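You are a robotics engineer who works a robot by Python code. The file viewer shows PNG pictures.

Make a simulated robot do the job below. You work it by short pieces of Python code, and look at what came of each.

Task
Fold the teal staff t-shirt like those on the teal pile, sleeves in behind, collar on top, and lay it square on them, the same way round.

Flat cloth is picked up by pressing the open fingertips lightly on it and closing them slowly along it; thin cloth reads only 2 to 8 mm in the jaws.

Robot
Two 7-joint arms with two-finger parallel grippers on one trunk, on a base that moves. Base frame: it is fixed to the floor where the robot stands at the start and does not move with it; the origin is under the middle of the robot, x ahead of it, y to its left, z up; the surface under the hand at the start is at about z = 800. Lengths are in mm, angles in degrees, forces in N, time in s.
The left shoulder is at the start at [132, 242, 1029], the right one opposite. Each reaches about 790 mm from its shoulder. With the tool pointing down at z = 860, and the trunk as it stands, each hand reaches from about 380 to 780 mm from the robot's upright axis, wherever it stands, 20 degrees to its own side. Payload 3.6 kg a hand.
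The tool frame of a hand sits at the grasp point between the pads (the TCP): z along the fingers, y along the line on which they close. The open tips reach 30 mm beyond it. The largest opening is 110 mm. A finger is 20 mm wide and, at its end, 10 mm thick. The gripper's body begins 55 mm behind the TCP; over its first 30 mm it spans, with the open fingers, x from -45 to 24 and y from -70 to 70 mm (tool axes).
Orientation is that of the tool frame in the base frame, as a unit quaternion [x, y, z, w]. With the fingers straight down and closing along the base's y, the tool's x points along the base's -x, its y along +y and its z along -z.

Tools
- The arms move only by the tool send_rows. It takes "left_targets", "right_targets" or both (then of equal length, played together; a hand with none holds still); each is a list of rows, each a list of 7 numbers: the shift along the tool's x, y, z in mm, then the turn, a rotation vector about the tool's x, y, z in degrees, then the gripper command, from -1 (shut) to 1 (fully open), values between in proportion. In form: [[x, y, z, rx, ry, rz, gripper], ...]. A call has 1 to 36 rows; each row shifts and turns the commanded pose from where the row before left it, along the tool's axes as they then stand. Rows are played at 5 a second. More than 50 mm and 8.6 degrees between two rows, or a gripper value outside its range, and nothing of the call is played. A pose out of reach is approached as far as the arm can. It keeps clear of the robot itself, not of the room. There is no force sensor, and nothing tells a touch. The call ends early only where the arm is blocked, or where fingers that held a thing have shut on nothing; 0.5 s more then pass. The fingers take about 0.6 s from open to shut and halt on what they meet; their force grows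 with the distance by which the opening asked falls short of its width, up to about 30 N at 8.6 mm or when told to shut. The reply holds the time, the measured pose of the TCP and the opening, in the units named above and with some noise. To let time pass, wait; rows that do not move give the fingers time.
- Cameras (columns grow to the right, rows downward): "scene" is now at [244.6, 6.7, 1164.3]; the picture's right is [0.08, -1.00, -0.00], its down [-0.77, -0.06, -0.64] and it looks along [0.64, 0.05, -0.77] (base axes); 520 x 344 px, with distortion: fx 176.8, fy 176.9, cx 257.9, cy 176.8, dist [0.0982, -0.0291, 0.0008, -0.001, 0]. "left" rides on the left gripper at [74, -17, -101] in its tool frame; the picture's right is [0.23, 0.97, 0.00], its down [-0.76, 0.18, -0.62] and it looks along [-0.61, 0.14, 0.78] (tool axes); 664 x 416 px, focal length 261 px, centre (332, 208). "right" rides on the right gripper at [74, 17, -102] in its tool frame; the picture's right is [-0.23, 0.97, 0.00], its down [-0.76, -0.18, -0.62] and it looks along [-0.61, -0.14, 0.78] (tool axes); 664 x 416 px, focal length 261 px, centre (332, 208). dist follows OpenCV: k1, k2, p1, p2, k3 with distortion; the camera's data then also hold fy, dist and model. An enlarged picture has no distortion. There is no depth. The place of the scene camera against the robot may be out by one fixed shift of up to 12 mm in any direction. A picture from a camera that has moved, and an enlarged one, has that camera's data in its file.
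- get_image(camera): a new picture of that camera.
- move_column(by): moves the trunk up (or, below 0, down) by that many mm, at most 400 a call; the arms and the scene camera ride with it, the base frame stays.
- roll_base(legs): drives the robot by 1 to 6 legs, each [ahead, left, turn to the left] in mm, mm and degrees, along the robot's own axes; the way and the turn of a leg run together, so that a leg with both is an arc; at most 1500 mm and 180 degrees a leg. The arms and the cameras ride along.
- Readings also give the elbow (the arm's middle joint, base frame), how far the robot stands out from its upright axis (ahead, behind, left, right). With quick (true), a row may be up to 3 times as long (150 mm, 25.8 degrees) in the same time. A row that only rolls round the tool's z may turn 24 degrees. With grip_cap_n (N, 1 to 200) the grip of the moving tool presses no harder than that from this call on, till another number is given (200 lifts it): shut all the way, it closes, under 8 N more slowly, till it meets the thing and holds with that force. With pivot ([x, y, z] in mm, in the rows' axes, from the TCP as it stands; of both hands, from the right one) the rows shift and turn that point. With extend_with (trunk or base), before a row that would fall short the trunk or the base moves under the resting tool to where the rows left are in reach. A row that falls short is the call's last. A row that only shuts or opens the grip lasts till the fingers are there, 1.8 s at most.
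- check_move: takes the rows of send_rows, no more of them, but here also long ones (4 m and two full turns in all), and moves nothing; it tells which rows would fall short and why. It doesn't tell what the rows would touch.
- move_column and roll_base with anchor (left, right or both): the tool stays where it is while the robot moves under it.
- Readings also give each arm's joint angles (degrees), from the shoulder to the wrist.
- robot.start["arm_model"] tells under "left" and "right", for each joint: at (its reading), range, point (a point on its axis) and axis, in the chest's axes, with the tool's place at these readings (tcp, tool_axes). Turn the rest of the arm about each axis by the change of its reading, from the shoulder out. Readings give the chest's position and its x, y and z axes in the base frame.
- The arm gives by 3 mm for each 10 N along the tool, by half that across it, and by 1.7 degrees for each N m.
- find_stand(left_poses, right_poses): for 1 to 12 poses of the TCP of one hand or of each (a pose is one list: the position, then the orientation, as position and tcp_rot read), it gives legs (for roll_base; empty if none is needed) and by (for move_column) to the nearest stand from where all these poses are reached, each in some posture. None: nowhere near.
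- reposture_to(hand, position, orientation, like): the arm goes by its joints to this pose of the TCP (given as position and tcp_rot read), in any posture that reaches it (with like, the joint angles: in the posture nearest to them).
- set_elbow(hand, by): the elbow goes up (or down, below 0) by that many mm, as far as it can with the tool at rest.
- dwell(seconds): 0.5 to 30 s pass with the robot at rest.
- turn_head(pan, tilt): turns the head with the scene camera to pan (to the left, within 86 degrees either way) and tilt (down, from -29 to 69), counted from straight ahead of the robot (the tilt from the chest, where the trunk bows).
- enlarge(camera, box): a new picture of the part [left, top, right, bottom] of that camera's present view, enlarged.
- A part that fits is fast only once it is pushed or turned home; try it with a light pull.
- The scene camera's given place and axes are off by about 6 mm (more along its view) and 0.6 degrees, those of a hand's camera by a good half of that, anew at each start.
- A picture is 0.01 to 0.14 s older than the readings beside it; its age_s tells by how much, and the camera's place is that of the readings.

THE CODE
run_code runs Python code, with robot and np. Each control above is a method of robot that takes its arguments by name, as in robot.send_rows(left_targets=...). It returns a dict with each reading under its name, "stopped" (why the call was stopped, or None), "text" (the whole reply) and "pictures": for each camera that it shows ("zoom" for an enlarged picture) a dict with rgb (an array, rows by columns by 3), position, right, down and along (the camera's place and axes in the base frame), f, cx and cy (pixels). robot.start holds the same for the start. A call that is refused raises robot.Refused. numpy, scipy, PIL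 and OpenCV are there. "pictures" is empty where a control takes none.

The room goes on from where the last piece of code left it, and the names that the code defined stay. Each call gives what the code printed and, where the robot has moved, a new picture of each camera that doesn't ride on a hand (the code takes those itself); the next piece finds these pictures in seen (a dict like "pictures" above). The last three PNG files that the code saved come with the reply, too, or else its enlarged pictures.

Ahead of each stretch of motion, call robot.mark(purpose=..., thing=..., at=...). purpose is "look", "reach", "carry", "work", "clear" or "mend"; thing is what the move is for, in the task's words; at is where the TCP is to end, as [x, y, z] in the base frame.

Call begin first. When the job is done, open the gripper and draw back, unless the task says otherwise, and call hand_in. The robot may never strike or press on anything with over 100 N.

Request:
begin()

```text
The code runs in /workdir/runs/start0.
time_s: 0.0
left_position: [466.8, 160.4, 1034.4]
left_tcp_rot: [-0.002, 1.0, 0.004, -0.002]
left_gripper_width: 110.0
left_joint angles: [144.0, 39.4, -96.5, 109.0, 161.9, -119.6, 110.7]
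left_elbow: [345.0, 417.1, 1177.1]
right_position: [460.1, -179.3, 1136.8]
right_tcp_rot: [0.002, 1.0, 0.003, 0.001]
right_gripper_width: 110.0
right_joint angles: [156.7, 37.3, -98.3, 95.6, -99.9, 135.7, -168.8]
right_elbow: [312.0, -407.8, 1224.9]
trunk travel left (down, up): [-148.0, 615.0]
robot x, y, heading: [2.6, 2.6, -0.0]
stands out: [530.0, 280.0, 480.0, 480.0]
chest position: [114.0, -0.2, 1034.6]
chest axes: [[0.9489, 0.0, -0.3155], [0.0, 1.0, 0.0], [0.3155, 0.0, 0.9489]]
head pan, tilt: [4.4, 50.2]
at 0 s; pictures: scene
```

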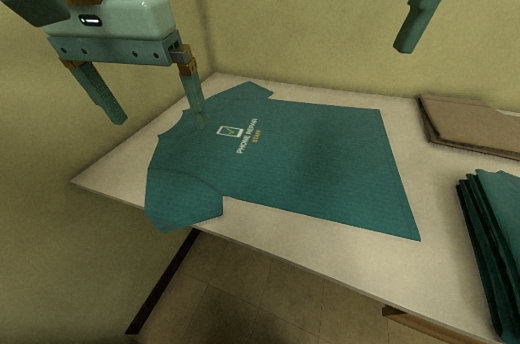

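```python
import json
from PIL import Image
def show(d):
    for k,v in d.items():
        if k not in('pictures','arm_model'): print(k,v)
show(robot.start)
print(robot.start['arm_model'])
for k,v in robot.start['pictures'].items():
    print(k,{a:b for a,b in v.items() if a!='rgb'})
P={}
for c in ['scene','left','right']:
    r=robot.get_image(camera=c)
    P[c]=r['pictures'][c]
    print({a:b for a,b in P[c].items() if a!='rgb'})
    im=Image.fromarray(P[c]['rgb']); im.resize((im.width*2,im.height*2),Image.LANCZOS).save(f'{c}0.png')
```

```text
stopped None
text time_s: 0.0
left_position: [466.8, 160.4, 1034.4]
left_tcp_rot: [-0.002, 1.0, 0.004, -0.002]
left_gripper_width: 110.0
left_joint angles: [144.0, 39.4, -96.5, 109.0, 161.9, -119.6, 110.7]
left_elbow: [345.0, 417.1, 1177.1]
right_position: [460.1, -179.3, 1136.8]
right_tcp_rot: [0.002, 1.0, 0.003, 0.001]
right_gripper_width: 110.0
right_joint angles: [156.7, 37.3, -98.3, 95.6, -99.9, 135.7, -168.8]
right_elbow: [312.0, -407.8, 1224.9]
trunk travel left (down, up): [-148.0, 615.0]
robot x, y, heading: [2.6, 2.6, -0.0]
stands out: [530.0, 280.0, 480.0, 480.0]
chest position: [114.0, -0.2, 1034.6]
chest axes: [[0.9489, 0.0, -0.3155], [0.0, 1.0, 0.0], [0.3155, 0.0, 0.9489]]
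head pan, tilt: [4.4, 50.2]
time_s 0.0
left_position [466.8, 160.4, 1034.4]
left_tcp_rot [-0.002, 1.0, 0.004, -0.002]
left_gripper_width 110.0
left_joint angles [144.0, 39.4, -96.5, 109.0, 161.9, -119.6, 110.7]
left_elbow [345.0, 417.1, 1177.1]
right_position [460.1, -179.3, 1136.8]
right_tcp_rot [0.002, 1.0, 0.003, 0.001]
right_gripper_width 110.0
right_joint angles [156.7, 37.3, -98.3, 95.6, -99.9, 135.7, -168.8]
right_elbow [312.0, -407.8, 1224.9]
trunk travel left (down, up) [-148.0, 615.0]
robot x, y, heading [2.6, 2.6, -0.0]
stands out [530.0, 280.0, 480.0, 480.0]
chest position [114.0, -0.2, 1034.6]
chest axes [[0.9489, 0.0, -0.3155], [0.0, 1.0, 0.0], [0.3155, 0.0, 0.9489]]
head pan, tilt [4.4, 50.2]
{'left': {'at': [143.96, 39.39, -96.53, 109.03, 161.94, -119.65, 110.72], 'range': [[-66.0, 170.0], [-23.0, 147.0], [-147.0, 147.0], [2.0, 144.0], [-164.0, 164.0], [-164.0, 164.0], [-172.0, 172.0]], 'point': [[19.2, 173.7, 0.1], [19.2, 241.7, 0.1], [61.7, 301.1, 58.6], [174.4, 417.3, 208.1], [218.0, 341.6, 249.4], [274.7, 158.9, 291.5], [291.9, 159.3, 239.3]], 'axis': [[0.0, -1.0, 0.0], [-0.809, 0.0, 0.5878], [-0.4542, -0.6347, -0.6252], [0.7613, 0.0879, -0.6424], [-0.2893, 0.9327, -0.2152], [-0.9272, 0.3003, 0.2237], [-0.3126, -0.0072, 0.9499]], 'slides': [False, False, False, False, False, False, False], 'tcp': [334.1, 160.3, 111.1], 'tool_axes': [[-0.9499, -0.0031, -0.3126], [-0.0052, 1.0, 0.0059], [0.3126, 0.0072, -0.9499]]}, 'right': {'at': [156.75, 37.3, -98.3, 95.61, -99.9, 135.7, -168.84], 'range': [[-66.0, 170.0], [-23.0, 147.0], [-147.0, 147.0], [2.0, 144.0], [-164.0, 164.0], [-164.0, 164.0], [-172.0, 172.0]], 'point': [[19.2, -173.7, 0.1], [19.2, -241.7, 0.1], [48.6, -298.4, 68.5], [127.8, -407.8, 242.6], [169.0, -345.5, 304.0], [234.9, -180.5, 386.3], [252.4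, -180.2, 334.2]], 'axis': [[0.0, -1.0, 0.0], [0.919, 0.0, -0.3942], [0.3136, -0.606, 0.7311], [-0.8749, 0.1148, 0.4704], [0.3366, 0.8426, 0.4204], [0.0017, 0.8532, -0.5216], [0.318, 0.006, -0.9481]], 'slides': [False, False, False, False, False, False, False], 'tcp': [295.3, -179.4, 206.2], 'tool_axes': [[-0.9481, 0.004, -0.318], [0.0019, 1.0, 0.0069], [0.318, 0.006, -0.9481]]}}
scene {'position': array([ 244.6,    6.7, 1164.3]), 'right': array([ 7.660e-02, -9.971e-01, -1.000e-04]), 'down': array([-0.7669, -0.0589, -0.6391]), 'along': array([ 0.6372,  0.049 , -0.7691]), 'f': 176.8, 'cx': 257.9, 'cy': 176.8, 'fy': 176.9, 'dist': array([ 0.0982, -0.0291,  0.0008, -0.001 ,  0.    ]), 'model': 'radial', 'age_s': 0.115}
right {'position': array([ 386.7, -163.1, 1238.8]), 'right': array([0.2316, 0.9728, 0.0066]), 'down': array([ 0.7603, -0.1852,  0.6227]), 'along': array([ 0.6069, -0.1391, -0.7824]), 'f': 260.9, 'cx': 332.0, 'cy': 208.0, 'age_s': 0.094}
left {'position': array([ 393.9,  142.1, 1135.5]), 'right': array([-0.2298,  0.9732,  0.0087]), 'down': array([0.7639, 0.1749, 0.6211]), 'along': array([ 0.603 ,  0.1494, -0.7837]), 'f': 260.9, 'cx': 332.0, 'cy': 208.0, 'age_s': 0.094}
{'position': array([ 244.6,    6.7, 1164.3]), 'right': array([ 7.660e-02, -9.971e-01, -1.000e-04]), 'down': array([-0.7669, -0.0589, -0.6391]), 'along': array([ 0.6372,  0.049 , -0.7691]), 'f': 176.8, 'cx': 257.9, 'cy': 176.8, 'fy': 176.9, 'dist': array([ 0.0982, -0.0291,  0.0008, -0.001 ,  0.    ]), 'model': 'radial', 'age_s': 0.115}
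{'position': array([ 393.9,  142.1, 1135.5]), 'right': array([-0.2298,  0.9732,  0.0087]), 'down': array([0.7639, 0.1749, 0.6211]), 'along': array([ 0.603 ,  0.1494, -0.7837]), 'f': 260.9, 'cx': 332.0, 'cy': 208.0, 'age_s': 0.094}
{'position': array([ 386.7, -163.1, 1238.8]), 'right': array([0.2316, 0.9728, 0.0066]), 'down': array([ 0.7603, -0.1852,  0.6227]), 'along': array([ 0.6069, -0.1391, -0.7824]), 'f': 260.9, 'cx': 332.0, 'cy': 208.0, 'age_s': 0.094}
at 0 s; pictures: scene0.png, left0.png, right0.png
```

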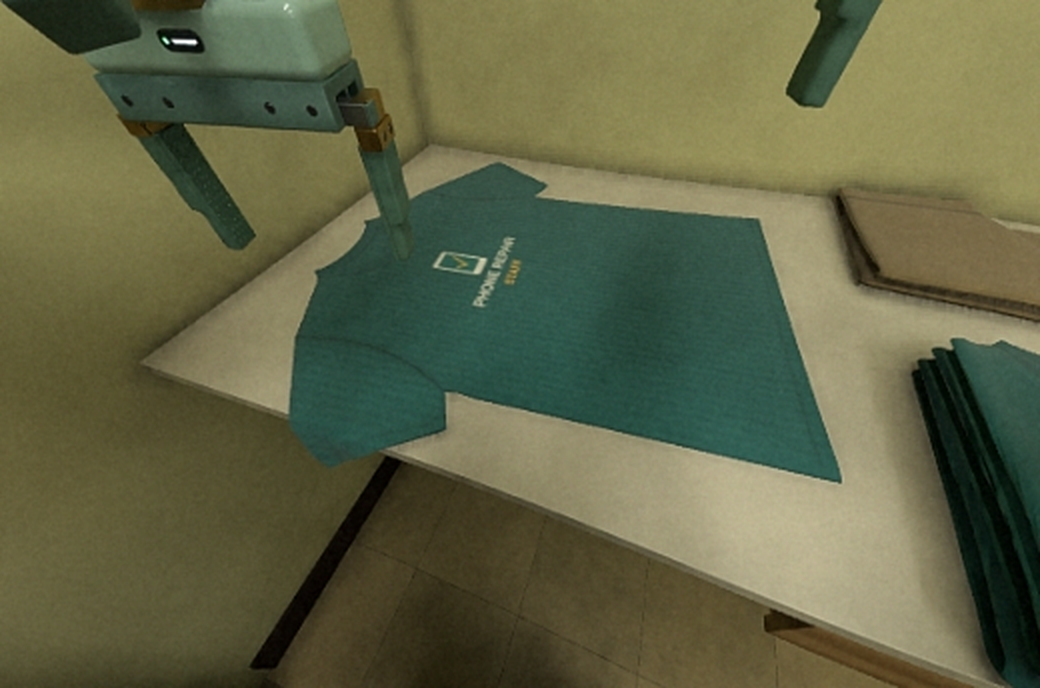

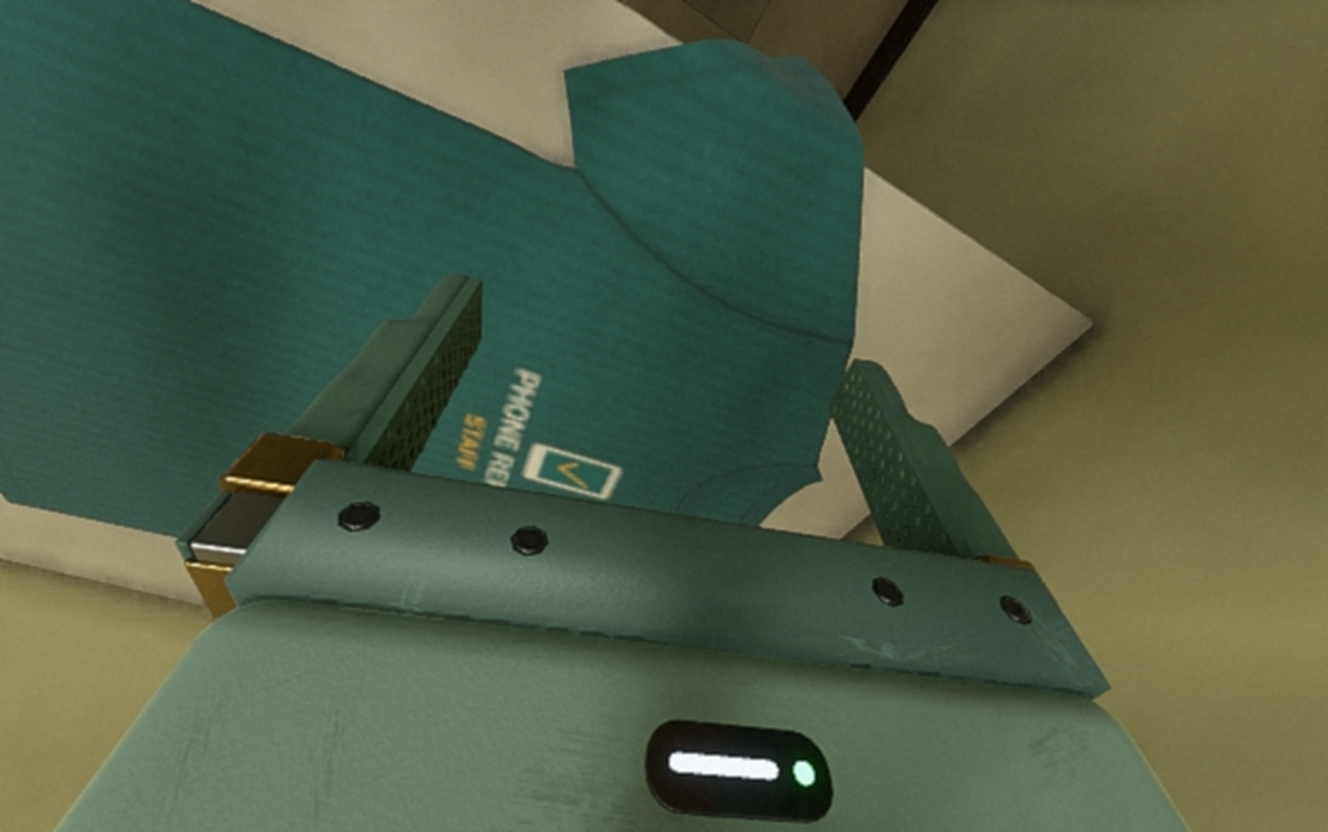

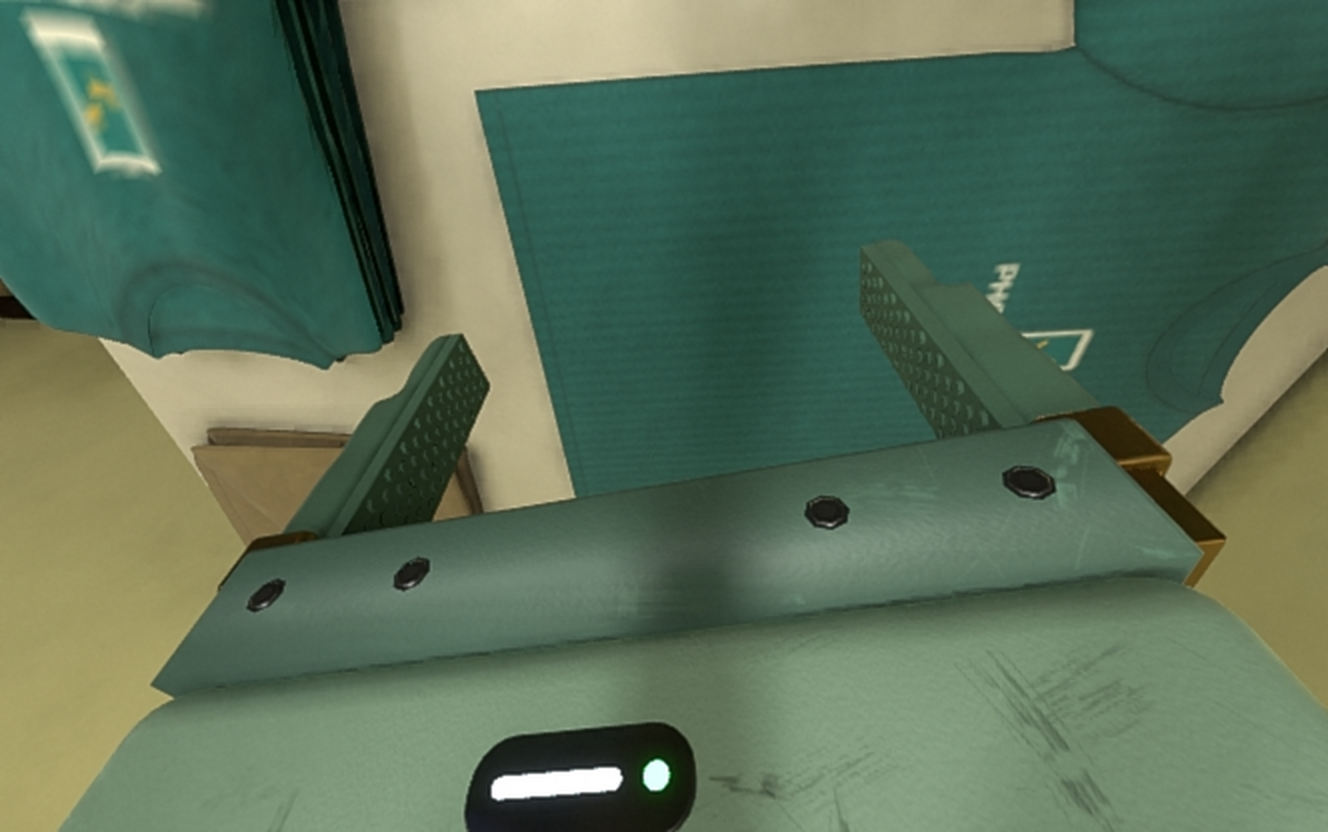

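```python
import cv2
from scipy.spatial.transform import Rotation as R
def ray(c,u,v):
    K=np.array([[c['f'],0,c['cx']],[0,c.get('fy',c['f']),c['cy']],[0,0,1.]])
    if c.get('dist') is not None:
        p=cv2.undistortPointsIter(np.array([[[u,v]]],float),K,np.array(c['dist'],float),None,None,(3,100,1e-9))[0,0]
    else: p=[(u-c['cx'])/c['f'],(v-c['cy'])/c['f']]
    d=np.array(c['along'])+p[0]*np.array(c['right'])+p[1]*np.array(c['down'])
    return d/np.linalg.norm(d)
def hit(c,u,v,z=800):
    d=ray(c,u,v);o=np.array(c['position']);return o+d*(z-o[2])/d[2]
def proj(c,X):
    X=np.asarray(X,float)-np.array(c['position'])
    zz=X@np.array(c['along']);x=X@np.array(c['right'])/zz;y=X@np.array(c['down'])/zz
    r2=x*x+y*y
    bad=zz<=0
    if c.get('dist') is not None:
        k1,k2,p1,p2,k3=c['dist'];s=1+k1*r2+k2*r2**2+k3*r2**3
        x,y=x*s+2*p1*x*y+p2*(r2+2*x*x),y*s+p1*(r2+2*y*y)+2*p2*x*y
        bad=bad|(r2>3.3)
    u=c['f']*x+c['cx'];v=c.get('fy',c['f'])*y+c['cy']
    return np.stack([np.where(bad,-1e4,u),np.where(bad,-1e4,v)],-1)
def tri(obs):
    A=np.zeros((3,3));b=np.zeros(3)
    for c,u,v in obs:
        d=ray(c,u,v);M=np.eye(3)-np.outer(d,d);A+=M;b+=M@np.array(c['position'])
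    X=np.linalg.solve(A,b)
    return X,[round(float(np.linalg.norm(np.cross(X-c['position'],ray(c,u,v)))),1) for c,u,v in obs]
def ortho(c,name,z=800,xr=(0,1200),yr=(-1000,600),s=1.0,grid=100):
    xs=np.arange(xr[1],xr[0],-1/s);ys=np.arange(yr[1],yr[0],-1/s)
    Y,X=np.meshgrid(ys,xs)
    uv=proj(c,np.stack([X,Y,np.full_like(X,z)],-1)).astype(np.float32)
    im=cv2.remap(c['rgb'],uv[...,0],uv[...,1],cv2.INTER_CUBIC)
    im=np.clip(255*(im/255.)**0.75,0,255).astype(np.uint8)
    for x in range(int(np.ceil(xr[0]/grid))*grid,xr[1]+1,grid):
        r=int((xr[1]-x)*s);cv2.line(im,(0,r),(im.shape[1],r),(255,255,0),1) if 0 else None
        cv2.putText(im,str(x),(2,r),0,0.4,(255,255,0))
        for y in range(int(np.ceil(yr[0]/grid))*grid,yr[1]+1,grid):
            cv2.drawMarker(im,(int((yr[1]-y)*s),r),(255,255,0),cv2.MARKER_CROSS,6,1)
    for y in range(int(np.ceil(yr[0]/grid))*grid,yr[1]+1,grid):
        cv2.putText(im,str(y),(int((yr[1]-y)*s),12),0,0.4,(255,255,0))
    if name: Image.fromarray(im).save(name)
    return im
def save(c,name,k=2,g=0.8):
    im=Image.fromarray(np.clip(255*(c['rgb']/255.)**g,0,255).astype(np.uint8)); im.resize((int(im.width*k),int(im.height*k)),Image.LANCZOS).save(name)
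robot.mark(purpose='look',thing='teal pile',at=[460,-179,1137])
r=robot.turn_head(pan=-50,tilt=50)
print(r['text'])
P['s1']=robot.get_image(camera='scene')['pictures']['scene']
save(P['s1'],'a.png')
ortho(P['scene'],'b.png');ortho(P['s1'],'c.png')
```

```text
time_s: 1.6
left_position: [466.5, 160.3, 1034.8]
left_tcp_rot: [-0.002, 1.0, 0.004, -0.003]
left_gripper_width: 110.0
left_joint angles: [144.0, 39.4, -96.5, 109.0, 162.1, -119.7, 110.8]
left_elbow: [345.1, 416.8, 1178.1]
right_position: [459.9, -179.3, 1137.2]
right_tcp_rot: [0.002, 1.0, 0.003, 0.001]
right_gripper_width: 110.0
right_joint angles: [156.8, 37.3, -98.3, 95.5, -99.9, 135.8, -168.9]
right_elbow: [312.0, -407.8, 1224.9]
trunk travel left (down, up): [-148.0, 615.0]
robot x, y, heading: [2.6, 2.6, -0.0]
stands out: [530.0, 280.0, 480.0, 480.0]
chest position: [113.9, -0.2, 1034.6]
chest axes: [[0.9489, 0.0, -0.3155], [0.0, 1.0, 0.0], [0.3155, 0.0, 0.9489]]
head pan, tilt: [-49.9, 50.0]
at 2 s; pictures: scene, a.png, b.png, c.png
```

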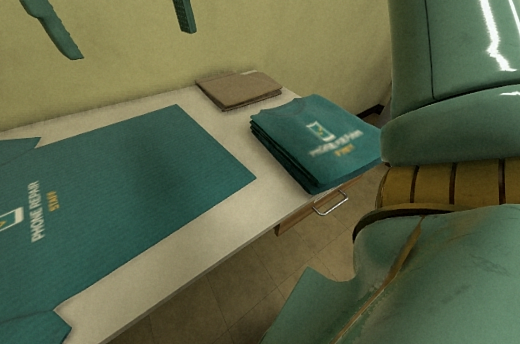

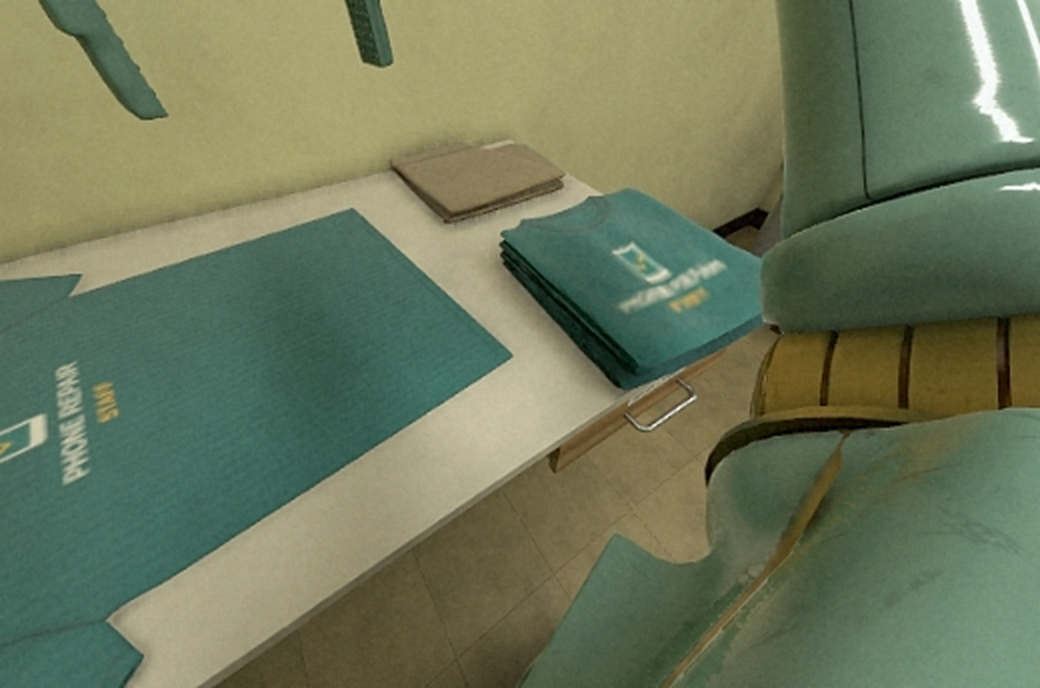

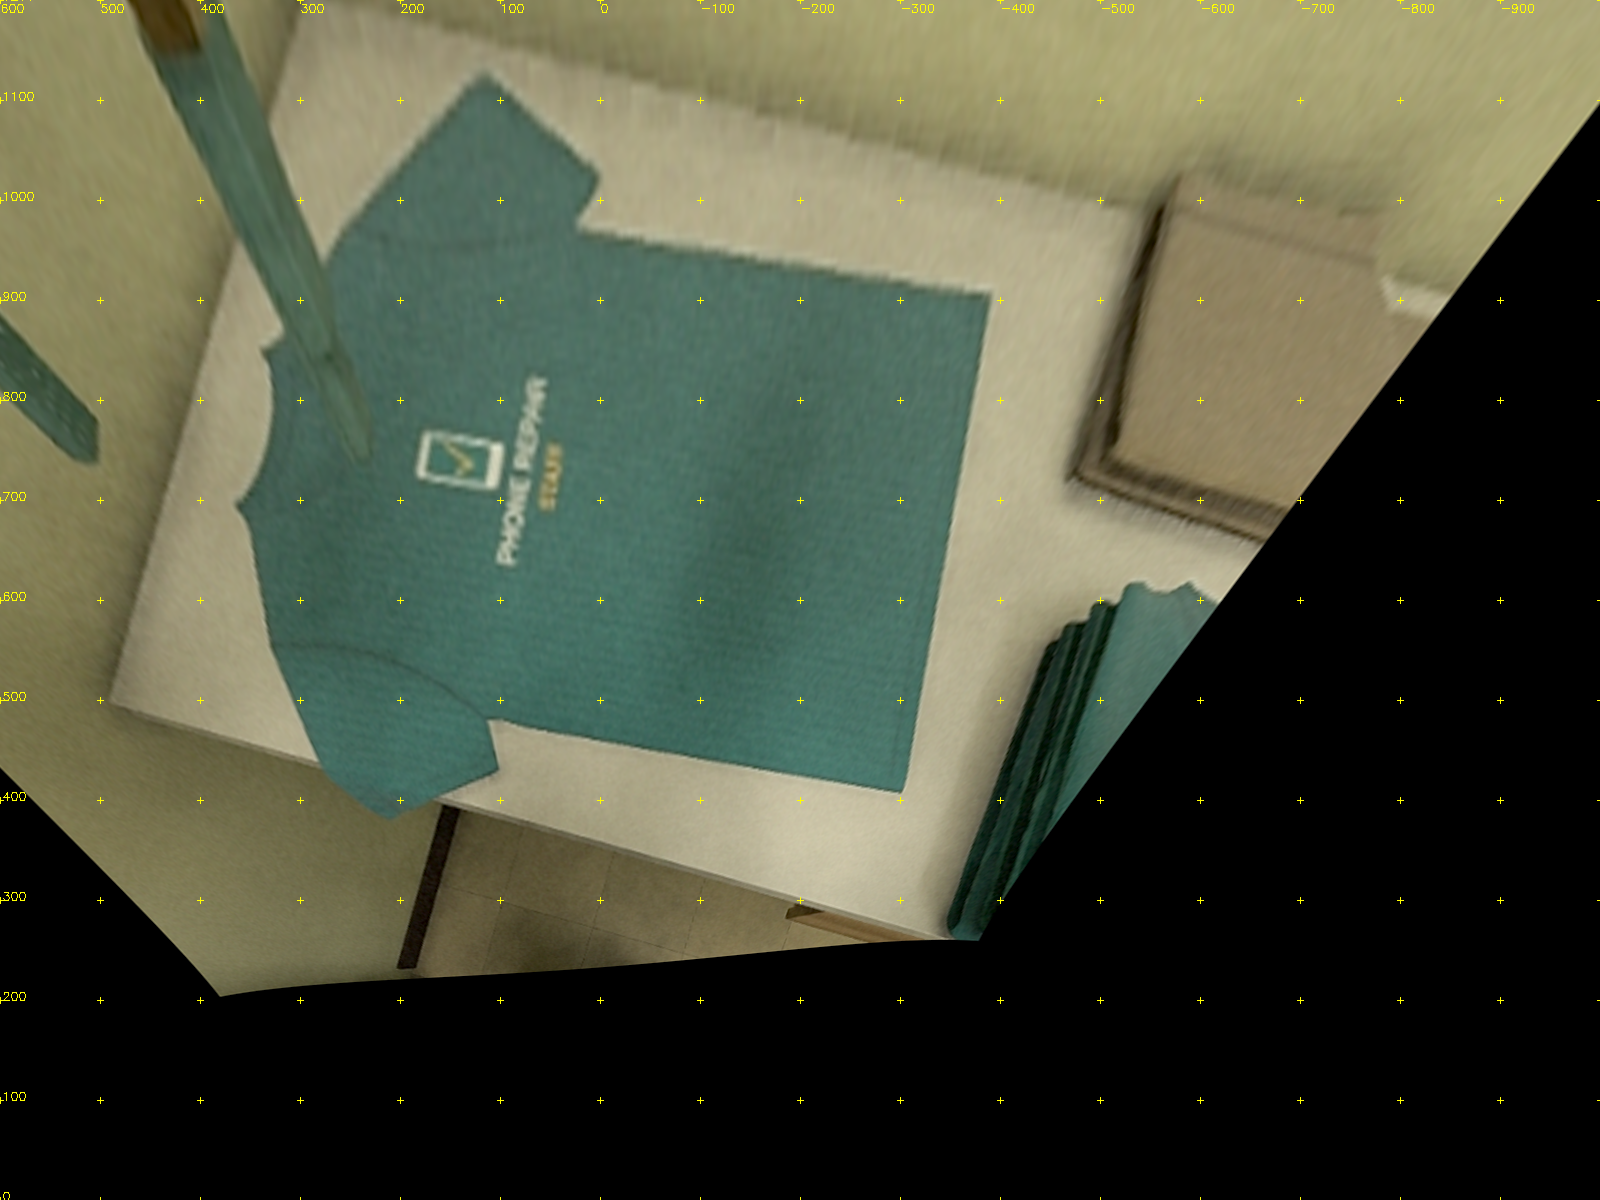

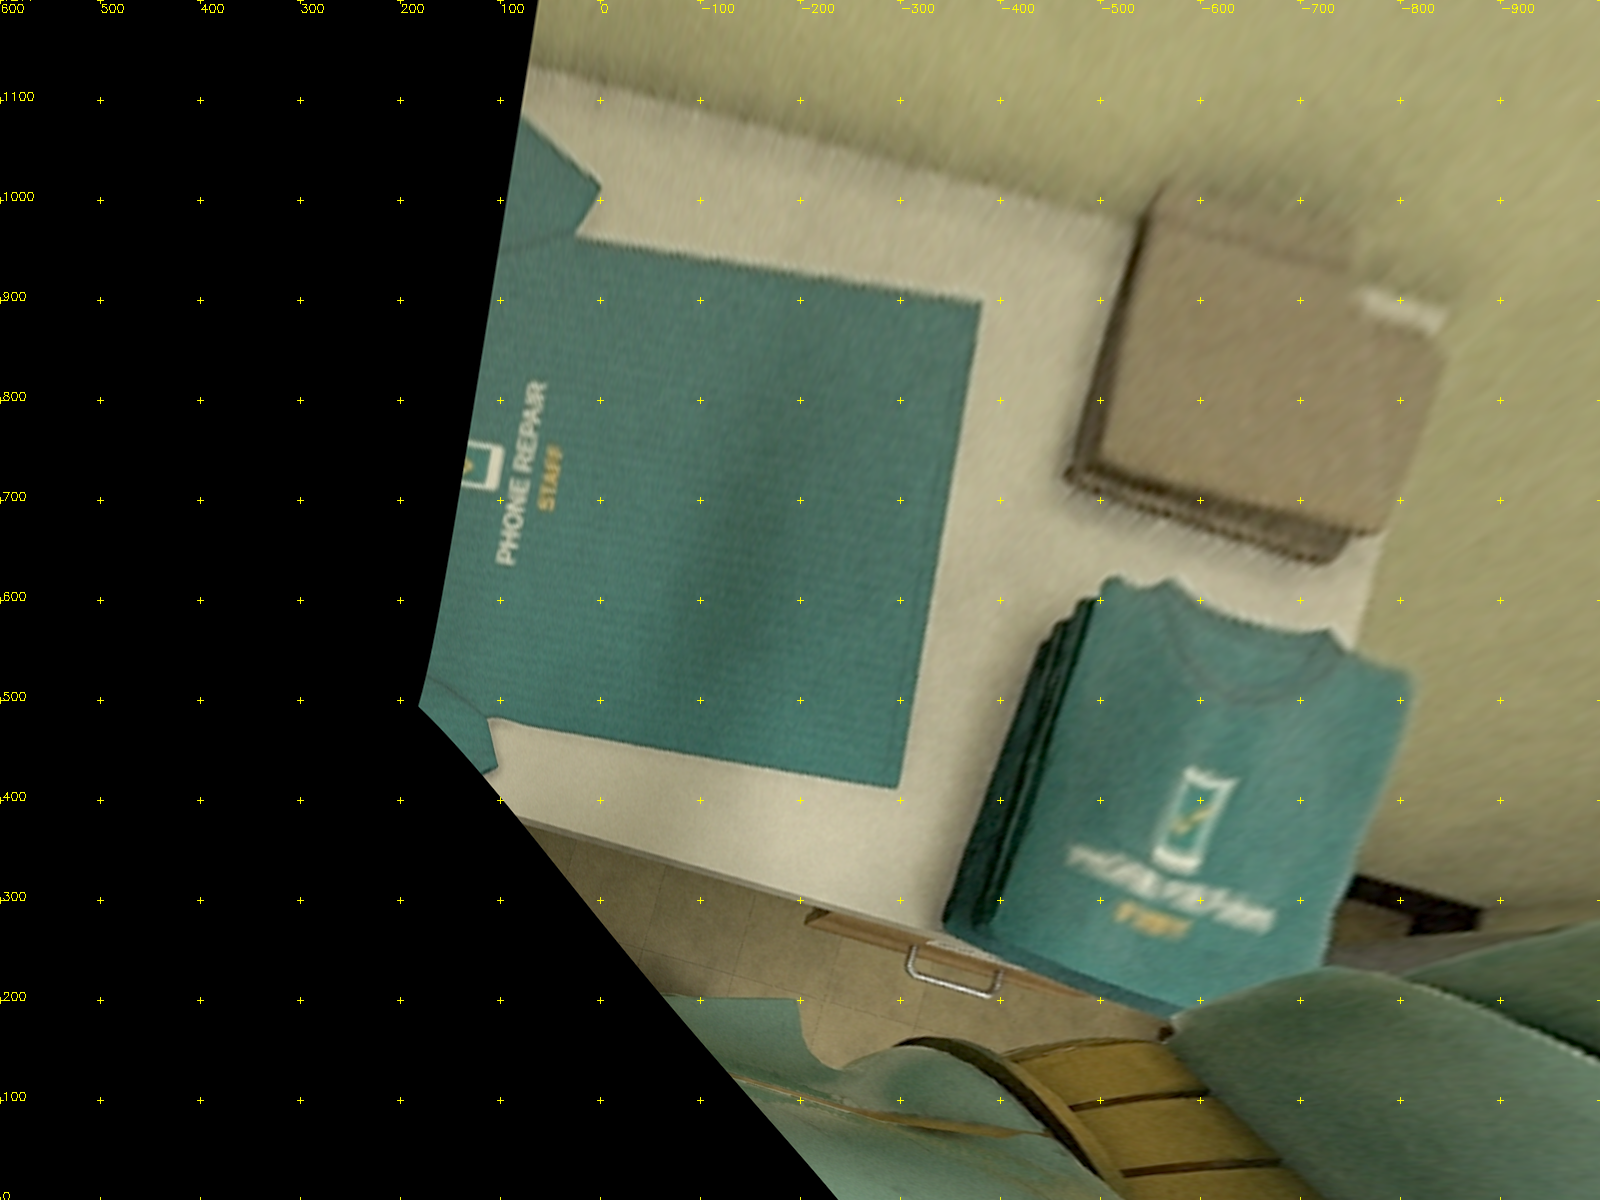

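```python
z=robot.enlarge(camera='scene',box=[235,80,395,210])['pictures']['zoom'];P['z1']=z;print(z['rgb'].shape,{a:b for a,b in z.items() if a!='rgb'});save(z,'a.png',1.5,0.6)
z=robot.enlarge(camera='right',box=[0,0,240,200])['pictures']['zoom'];P['z2']=z;save(z,'b.png',1.5,0.6)
s=P['scene'];l=P['left'];rr=P['right'];s1=P['s1']
print('hem near',tri([(s,842/2,482/2),(rr,476/2,91/2),(s1,513/2,356/2)]))
print('pit near',tri([(s,446/2,392/2),(rr,1075/2,46/2),(l,575/2,168/2)]))
print('sleeve low corner',tri([(s,446/2,430/2),(l,565/2,71/2)]))
print('table corner',tri([(s,141/2,363/2),(l,1093/2,322/2)]))
print('neck near',tri([(s,315/2,271/2),(l,822/2,480/2)]))
print('neck far',tri([(s,364/2,222/2),(rr,1224/2,402/2)]))
print('pile neck L',tri([(s1,524/2,220/2),(rr,328/2,369/2),(s,1001/2,341/2)]))
print('pile neck R',tri([(s1,588/2,196/2),(rr,160/2,359/2)]))
ortho(rr,'c.png')
```

```text
(347, 520, 3) {'position': array([ 213.6,  -67.7, 1164.6]), 'right': array([-7.655e-01, -6.435e-01,  5.000e-04]), 'down': array([-0.4937,  0.5868, -0.6419]), 'along': array([ 0.4127, -0.4916, -0.7668]), 'f': 481.2, 'cx': 112.4, 'cy': 256.7, 'age_s': 0.115}
hem near (array([ 406.73265078, -298.5136257 ,  803.42541614]), [1.0, 3.7, 4.7])
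pit near (array([478.92796899, 110.68024444, 799.62979341]), [0.4, 2.0, 1.8])
sleeve low corner (array([433.13611992, 100.21291074, 794.02648527]), [1.6, 1.6])
table corner (array([499.70887834, 492.95863437, 795.69405607]), [0.2, 0.2])
neck near (array([692.60242003, 363.23197194, 800.18905057]), [0.5, 0.5])
neck far (array([849.7996991 , 340.96669591, 797.64893513]), [1.9, 1.9])
pile neck L (array([ 569.92752434, -514.42249523,  842.46989643]), [2.2, 0.7, 1.8])
pile neck R (array([ 525.15232725, -646.18863936,  845.63321095]), [2.0, 2.0])
at 2 s; pictures: a.png, b.png, c.png
```

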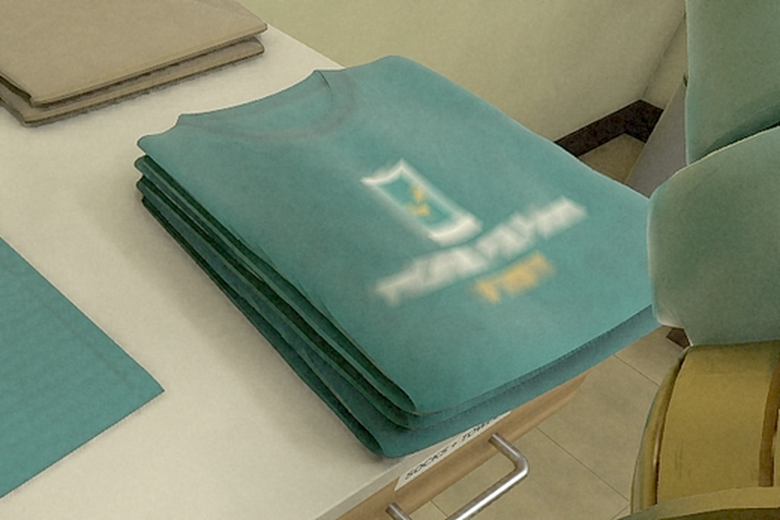

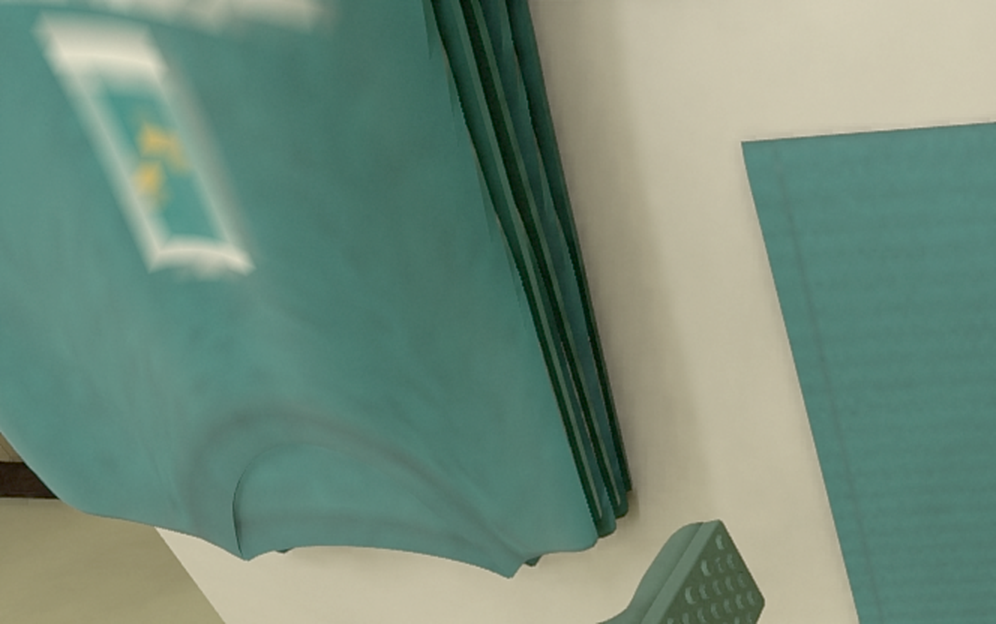

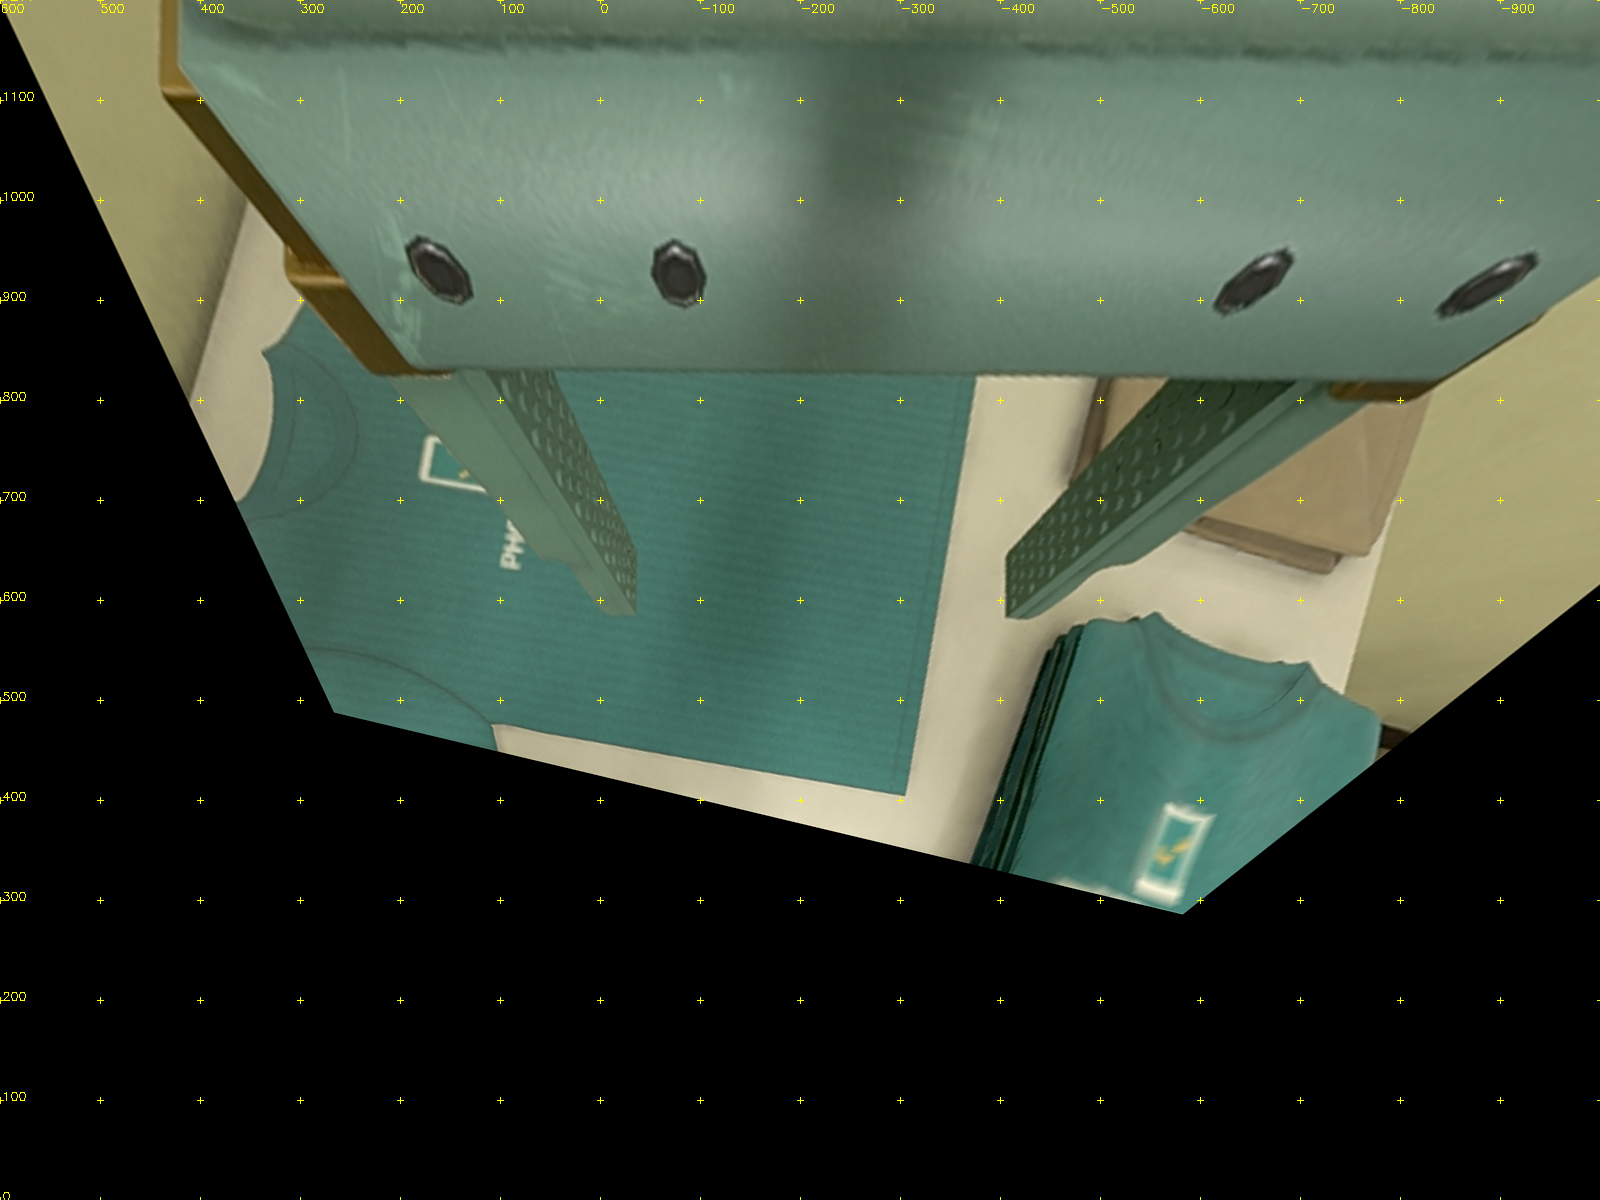

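```python
np.set_printoptions(precision=1,suppress=True)
for n,(u,v) in dict(c=(141,363),e1=(288,414),e2=(385,451),e3=(600,537),e4=(800,620),e5=(975,685),fl=(430,145),far1=(700,179),far2=(830,194)).items(): print(n,hit(s,u/2,v/2,798))
for n,(u,v) in dict(e1=(215,677),e2=(400,553),e3=(620,405),fr=(511,140),r2=(600,191)).items(): print(n,hit(s1,u/2,v/2,798))
print('base board bottom',hit(s,403/2,461/2,0),hit(s,278/2,668/2,0))
print('l: baseboard',hit(l,846/2,100/2,0),hit(l,908/2,0,0))
print('l: table',hit(l,1093/2,322/2,798),hit(l,622/2,0,798),hit(l,960/2,440/2,798))
print('wall corner',hit(s,428/2,140/2,810),ray(s,408/2,30/2))
im=ortho(P['z1'],'a.png',z=845,xr=(150,650),yr=(-800,-300),s=2,grid=50)
ortho(P['z2'],'b.png',z=845,xr=(150,650),yr=(-800,-300),s=2,grid=50)
print(robot.check_move(left_targets=[[-160,186,200,0,0,-80,0]])['text'])
print(robot.check_move(right_targets=[[-55,-140,300,0,0,100,0]])['text'])
print(robot.check_move(right_targets=[[-55,-140,300,0,0,-80,0]])['text'])
```

```text
c [498.1 489.6 798. ]
e1 [438.9 282.6 798. ]
e2 [401.2 160.2 798. ]
e3 [334.7 -64.5 798. ]
e4 [ 291.6 -216.3  798. ]
e5 [ 261.7 -327.8  798. ]
fl [1203.1  293.7  798. ]
far1 [1063.7 -326.8  798. ]
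far2 [1001.8 -554.2  798. ]
e1 [380.8  74.8 798. ]
e2 [340.4 -57.6 798. ]
e3 [ 264.1 -321.7  798. ]
fr [ 882.7 -845.3  798. ]
r2 [ 563.6 -762.4  798. ]
base board bottom [711.5 423.6   0. ] [204.8 566.3   0. ]
l: baseboard [453. 518.   0.] [292.8 556.3   0. ]
l: table [498.9 490.8 798. ] [397.2 124.1 798. ] [622.3 461.3 798. ]
wall corner [1199.7  295.4  810. ] [ 0.9  0.3 -0.2]
every row is in reach
every row is in reach
right hand would fall short: row 1 (row 1: joint 7 at its end (1 is at the shoulder); short by 302.0 mm and 73.0 degrees; another posture of the arm reaches the last pose; with extend_with the robot looks for a place from which the rows are in reach)
at 2 s; pictures: scene, a.png, b.png
```

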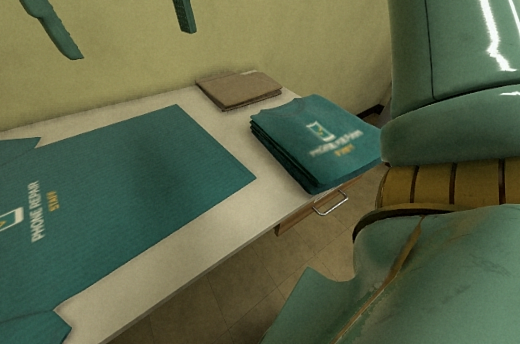

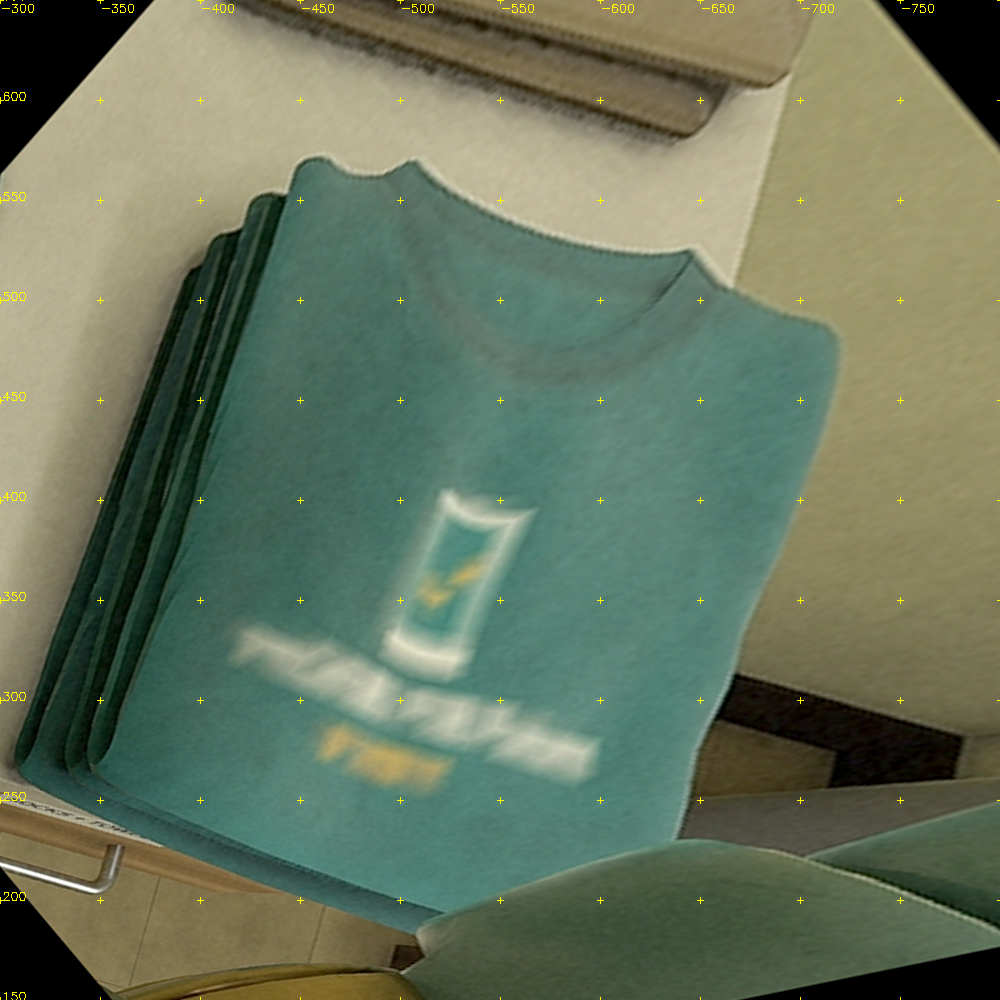

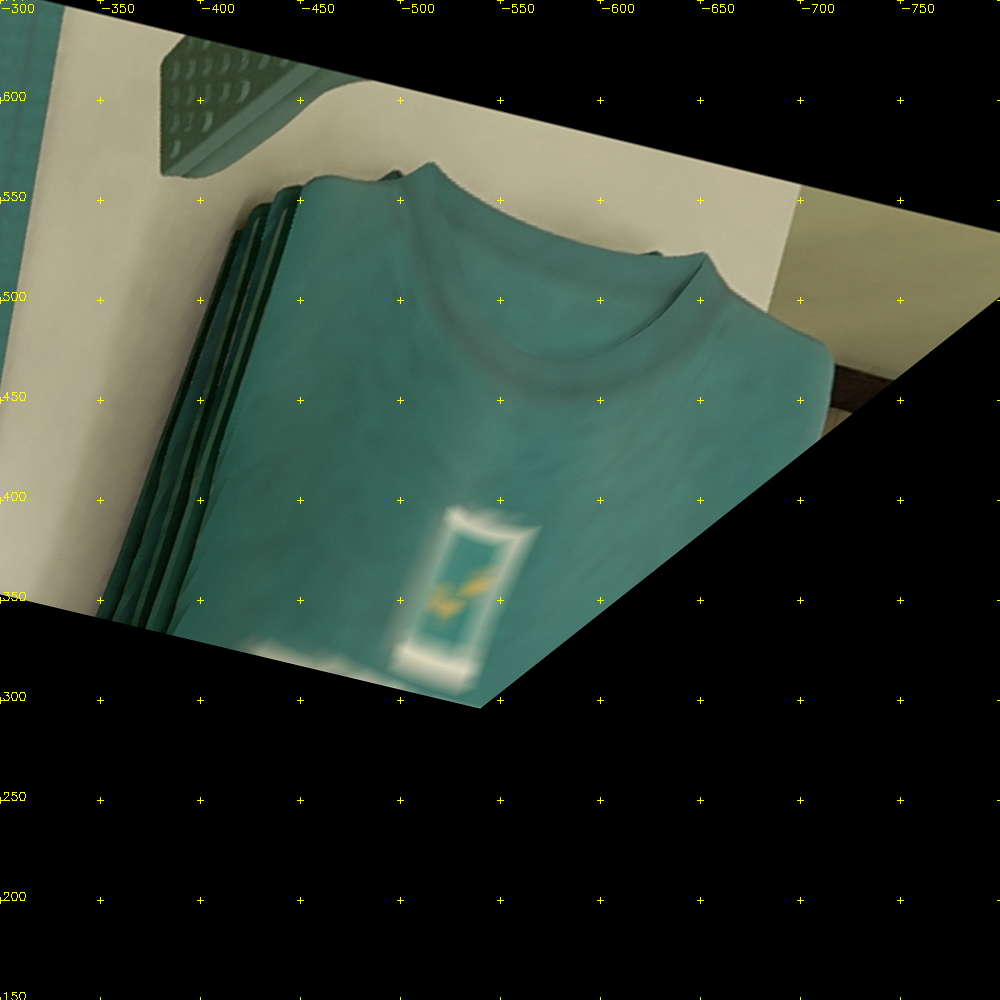

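```python
AM=robot.start['arm_model']
def fk(h,q,st,allp=False):
    m=AM[h];T=np.eye(4);pts=[]
    for i in range(7):
        p=np.array(m['point'][i]);a=np.array(m['axis'][i]);a=a/np.linalg.norm(a)
        pts.append(T[:3,:3]@p+T[:3,3])
        Rm=R.from_rotvec(a*np.radians(q[i]-m['at'][i])).as_matrix()
        E=np.eye(4);E[:3,:3]=Rm;E[:3,3]=p-Rm@p;T=T@E
    C=np.array(st['chest axes']).T;c=np.array(st['chest position'])
    pos=C@(T[:3,:3]@np.array(m['tcp'])+T[:3,3])+c
    Ro=R.from_matrix(C@T[:3,:3]@np.array(m['tool_axes']).T)
    if allp: return pos,Ro,np.array([C@p+c for p in pts])
    return pos,Ro
def iktrack(h,q,st,poses):
    q=np.array(q,float);out=[]
    lo,hi=np.array(AM[h]['range']).T
    for p,Ro in poses:
        for it in range(30):
            p0,R0=fk(h,q,st);e=np.r_[p-p0,200*(Ro*R0.inv()).as_rotvec()]
            if np.linalg.norm(e)<0.3:break
            J=np.zeros((6,7))
            for i in range(7):
                dq=q.copy();dq[i]+=0.01;p1,R1=fk(h,dq,st);J[:,i]=np.r_[p1-p0,200*(R1*R0.inv()).as_rotvec()]/0.01
            d=J.T@np.linalg.solve(J@J.T+0.01*np.eye(6),e);d*=min(1,8/np.abs(d).max());q=np.clip(q+d,lo,hi)
        out.append((q.copy(),np.linalg.norm(e),fk(h,q,st,True)[2]))
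    return out
TA=np.radians(-15.8)
RT=R.from_euler('z',TA)
def B(X,Y,z): return RT.apply([X,Y,z])
def Tf(p): return RT.inv().apply(p)
R0=R.from_quat([0,1,0,0])
def ori(yaw,tilt=0,tdir=None):
    # yaw: turn about the vertical from the start orientation (base deg); tilt: fingers lean toward heading tdir
    Ro=R.from_euler('z',yaw,degrees=True)*R0
    if tilt:
        a=np.radians(tdir);ax=np.array([np.sin(a),-np.cos(a),0]);Ro=R.from_rotvec(ax*np.radians(tilt))*Ro
    return Ro
def gcmd(w): return float(np.clip(w/55-1,-1,1))
def torows(p,Ro,poses):
    rows=[]
    for p1,R1,g in poses:
        rows.append([*Ro.inv().apply(np.array(p1)-p),*np.degrees((Ro.inv()*R1).as_rotvec()),g]);p,Ro=np.array(p1),R1
    return [[float(x) for x in r_] for r_ in rows]
ST=r
def cur(h): return np.array(ST[h+'_position']),R.from_quat(ST[h+'_tcp_rot'])
print(fk('left',ST['left_joint angles'],ST,True))
O=np.array([655,-343,0]);a_=np.array([0.165,0.986,0]);b_=np.array([0.986,-0.165,0])
def S(al,la,z): return O+al*a_+la*b_+[0,0,z]
def seq(y0,y1,Y,al):
    return [(S(al,-141,900),ori(y0),0),(S(al,-141,828),ori(y0),0),(B(520,Y,1100),ori(y1,30,-15.8),-1),(B(460,Y,1370),ori(y1,55,-15.8),-1),(B(700,Y,1110),ori(y1,50,-15.8),-1),(B(430,Y,840),ori(y1,40,-15.8),-1)]
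def dense(p,Ro,poses,n=6):
    out=[]
    for p1,R1,_ in poses:
        rv=(Ro.inv()*R1).as_rotvec()
        for k in range(1,n+1): out.append((p+(p1-p)*k/n,Ro*R.from_rotvec(rv*k/n)))
        p,Ro=p1,R1
    return out
for h,sq in [('left',seq(80.5,74.2,425,640)),('left',seq(-99.5,-105.8,425,640)),('right',seq(-99.5,-105.8,-195,20))]:
    print(h,robot.check_move(**{h+'_targets':torows(*cur(h),sq)})['text'])
    o=iktrack(h,ST[h+'_joint angles'],ST,dense(*cur(h),sq))
    for q,e,pts in o[5::6]: print(q,round(e,1),'elbowT',Tf(pts[3]),'maxY',Tf(pts)[:,1].max().round())
```

```text
(array([ 465.6,  160. , 1035.1]), Rotation.from_matrix(array([[-1., -0., -0.],
                            [-0.,  1.,  0.],
                            [ 0.,  0., -1.]])), array([[ 132.2,  173.5, 1028.6],
       [ 132.2,  241.5, 1028.6],
       [ 190.9,  300.9, 1070.8],
       [ 344.9,  417.1, 1177.2],
       [ 399.3,  341.5, 1202.7],
       [ 466.4,  158.8, 1225. ],
       [ 466.2,  159.2, 1170. ]]))
left every row is in reach
[ 130.4   43.9 -114.4   79.7  138.7 -101.9  143.9] 0.0 elbowT [ 229.2  520.6 1108.8] maxY 522.0
[ 122.3   44.5 -114.5   81.   129.9  -92.4  141. ] 0.1 elbowT [ 235.1  525.  1075. ] maxY 525.0
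[ 148.1   49.4 -102.6   91.5  131.9  -96.2  145.7] 0.0 elbowT [ 172.1  526.7 1167.3] maxY 527.0
[ 167.8   40.7  -91.9   66.   138.5 -106.3  139.9] 0.0 elbowT [ 137.8  478.3 1248.3] maxY 480.0
[132.1  28.8 -95.   56.7 110.9 -68.2 123.7] 0.1 elbowT [ 281.6  460.2 1142.2] maxY 468.0
[ 121.    77.6 -113.3  132.7   69.4  -60.3  158.9] 0.1 elbowT [  70.   581.5 1037.8] maxY 581.0
left every row is in reach
[  96.2   42.1  -57.9   79.7  133.9 -145.1   -9.2] 0.0 elbowT [245.7 519.  991.5] maxY 521.0
[  83.7   40.7  -51.    81.   119.7 -138.   -16.8] 0.2 elbowT [237.6 512.  940.5] maxY 515.0
[ 110.2   41.5  -45.4   91.5  130.5 -141.7   -8.8] 0.0 elbowT [ 246.5  519.6 1057.1] maxY 520.0
[ 141.7   30.4  -37.    66.   126.8 -148.7  -15.1] 0.1 elbowT [ 233.7  465.2 1201.1] maxY 469.0
[ 105.9   15.2  -27.5   56.7   72.1 -103.4  -55.4] 0.0 elbowT [ 336.6  417.6 1041.6] maxY 433.0
[  33.6   49.8   -7.5  132.7   81.  -104.6  -33.9] 0.0 elbowT [ 75.9 517.5 839.2] maxY 518.0
right right hand would fall short: row 4, 5, 6 (row 4: joint 1, 6 at its end (1 is at the shoulder); short by 99.0 mm and 8.0 degrees; the last pose is in reach with the trunk moved by 150.0 mm; with extend_with the robot looks for a place from which the rows are in reach)
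[ 124.4   59.9  -98.9  109.  -117.7  112.6  -68.6] 0.0 elbowT [ 431.7 -394.6 1074.5] maxY -131.0
[ 114.9   60.4 -100.2  110.3 -120.3  102.1  -62.8] 0.2 elbowT [ 434.7 -395.7 1043.9] maxY -131.0
[ 155.2   69.4  -90.4  124.7 -130.2  134.9  -71. ] 0.0 elbowT [ 360.1 -442.3 1128.7] maxY -131.0
[ 170.    47.4  -82.7   92.4 -163.5  164.  -114.2] 80.5 elbowT [ 353.3 -369.9 1234.9] maxY -131.0
[ 111.5   58.7  -54.3  104.3 -163.4  120.8  -83.4] 0.3 elbowT [ 436.6 -392.  1055.5] maxY -131.0
[  59.2  102.3  -62.4  144.  -164.    97.5  -16.1] 208.6 elbowT [ 261.3 -499.9 1068.8] maxY -131.0
at 2 s; pictures: scene
```

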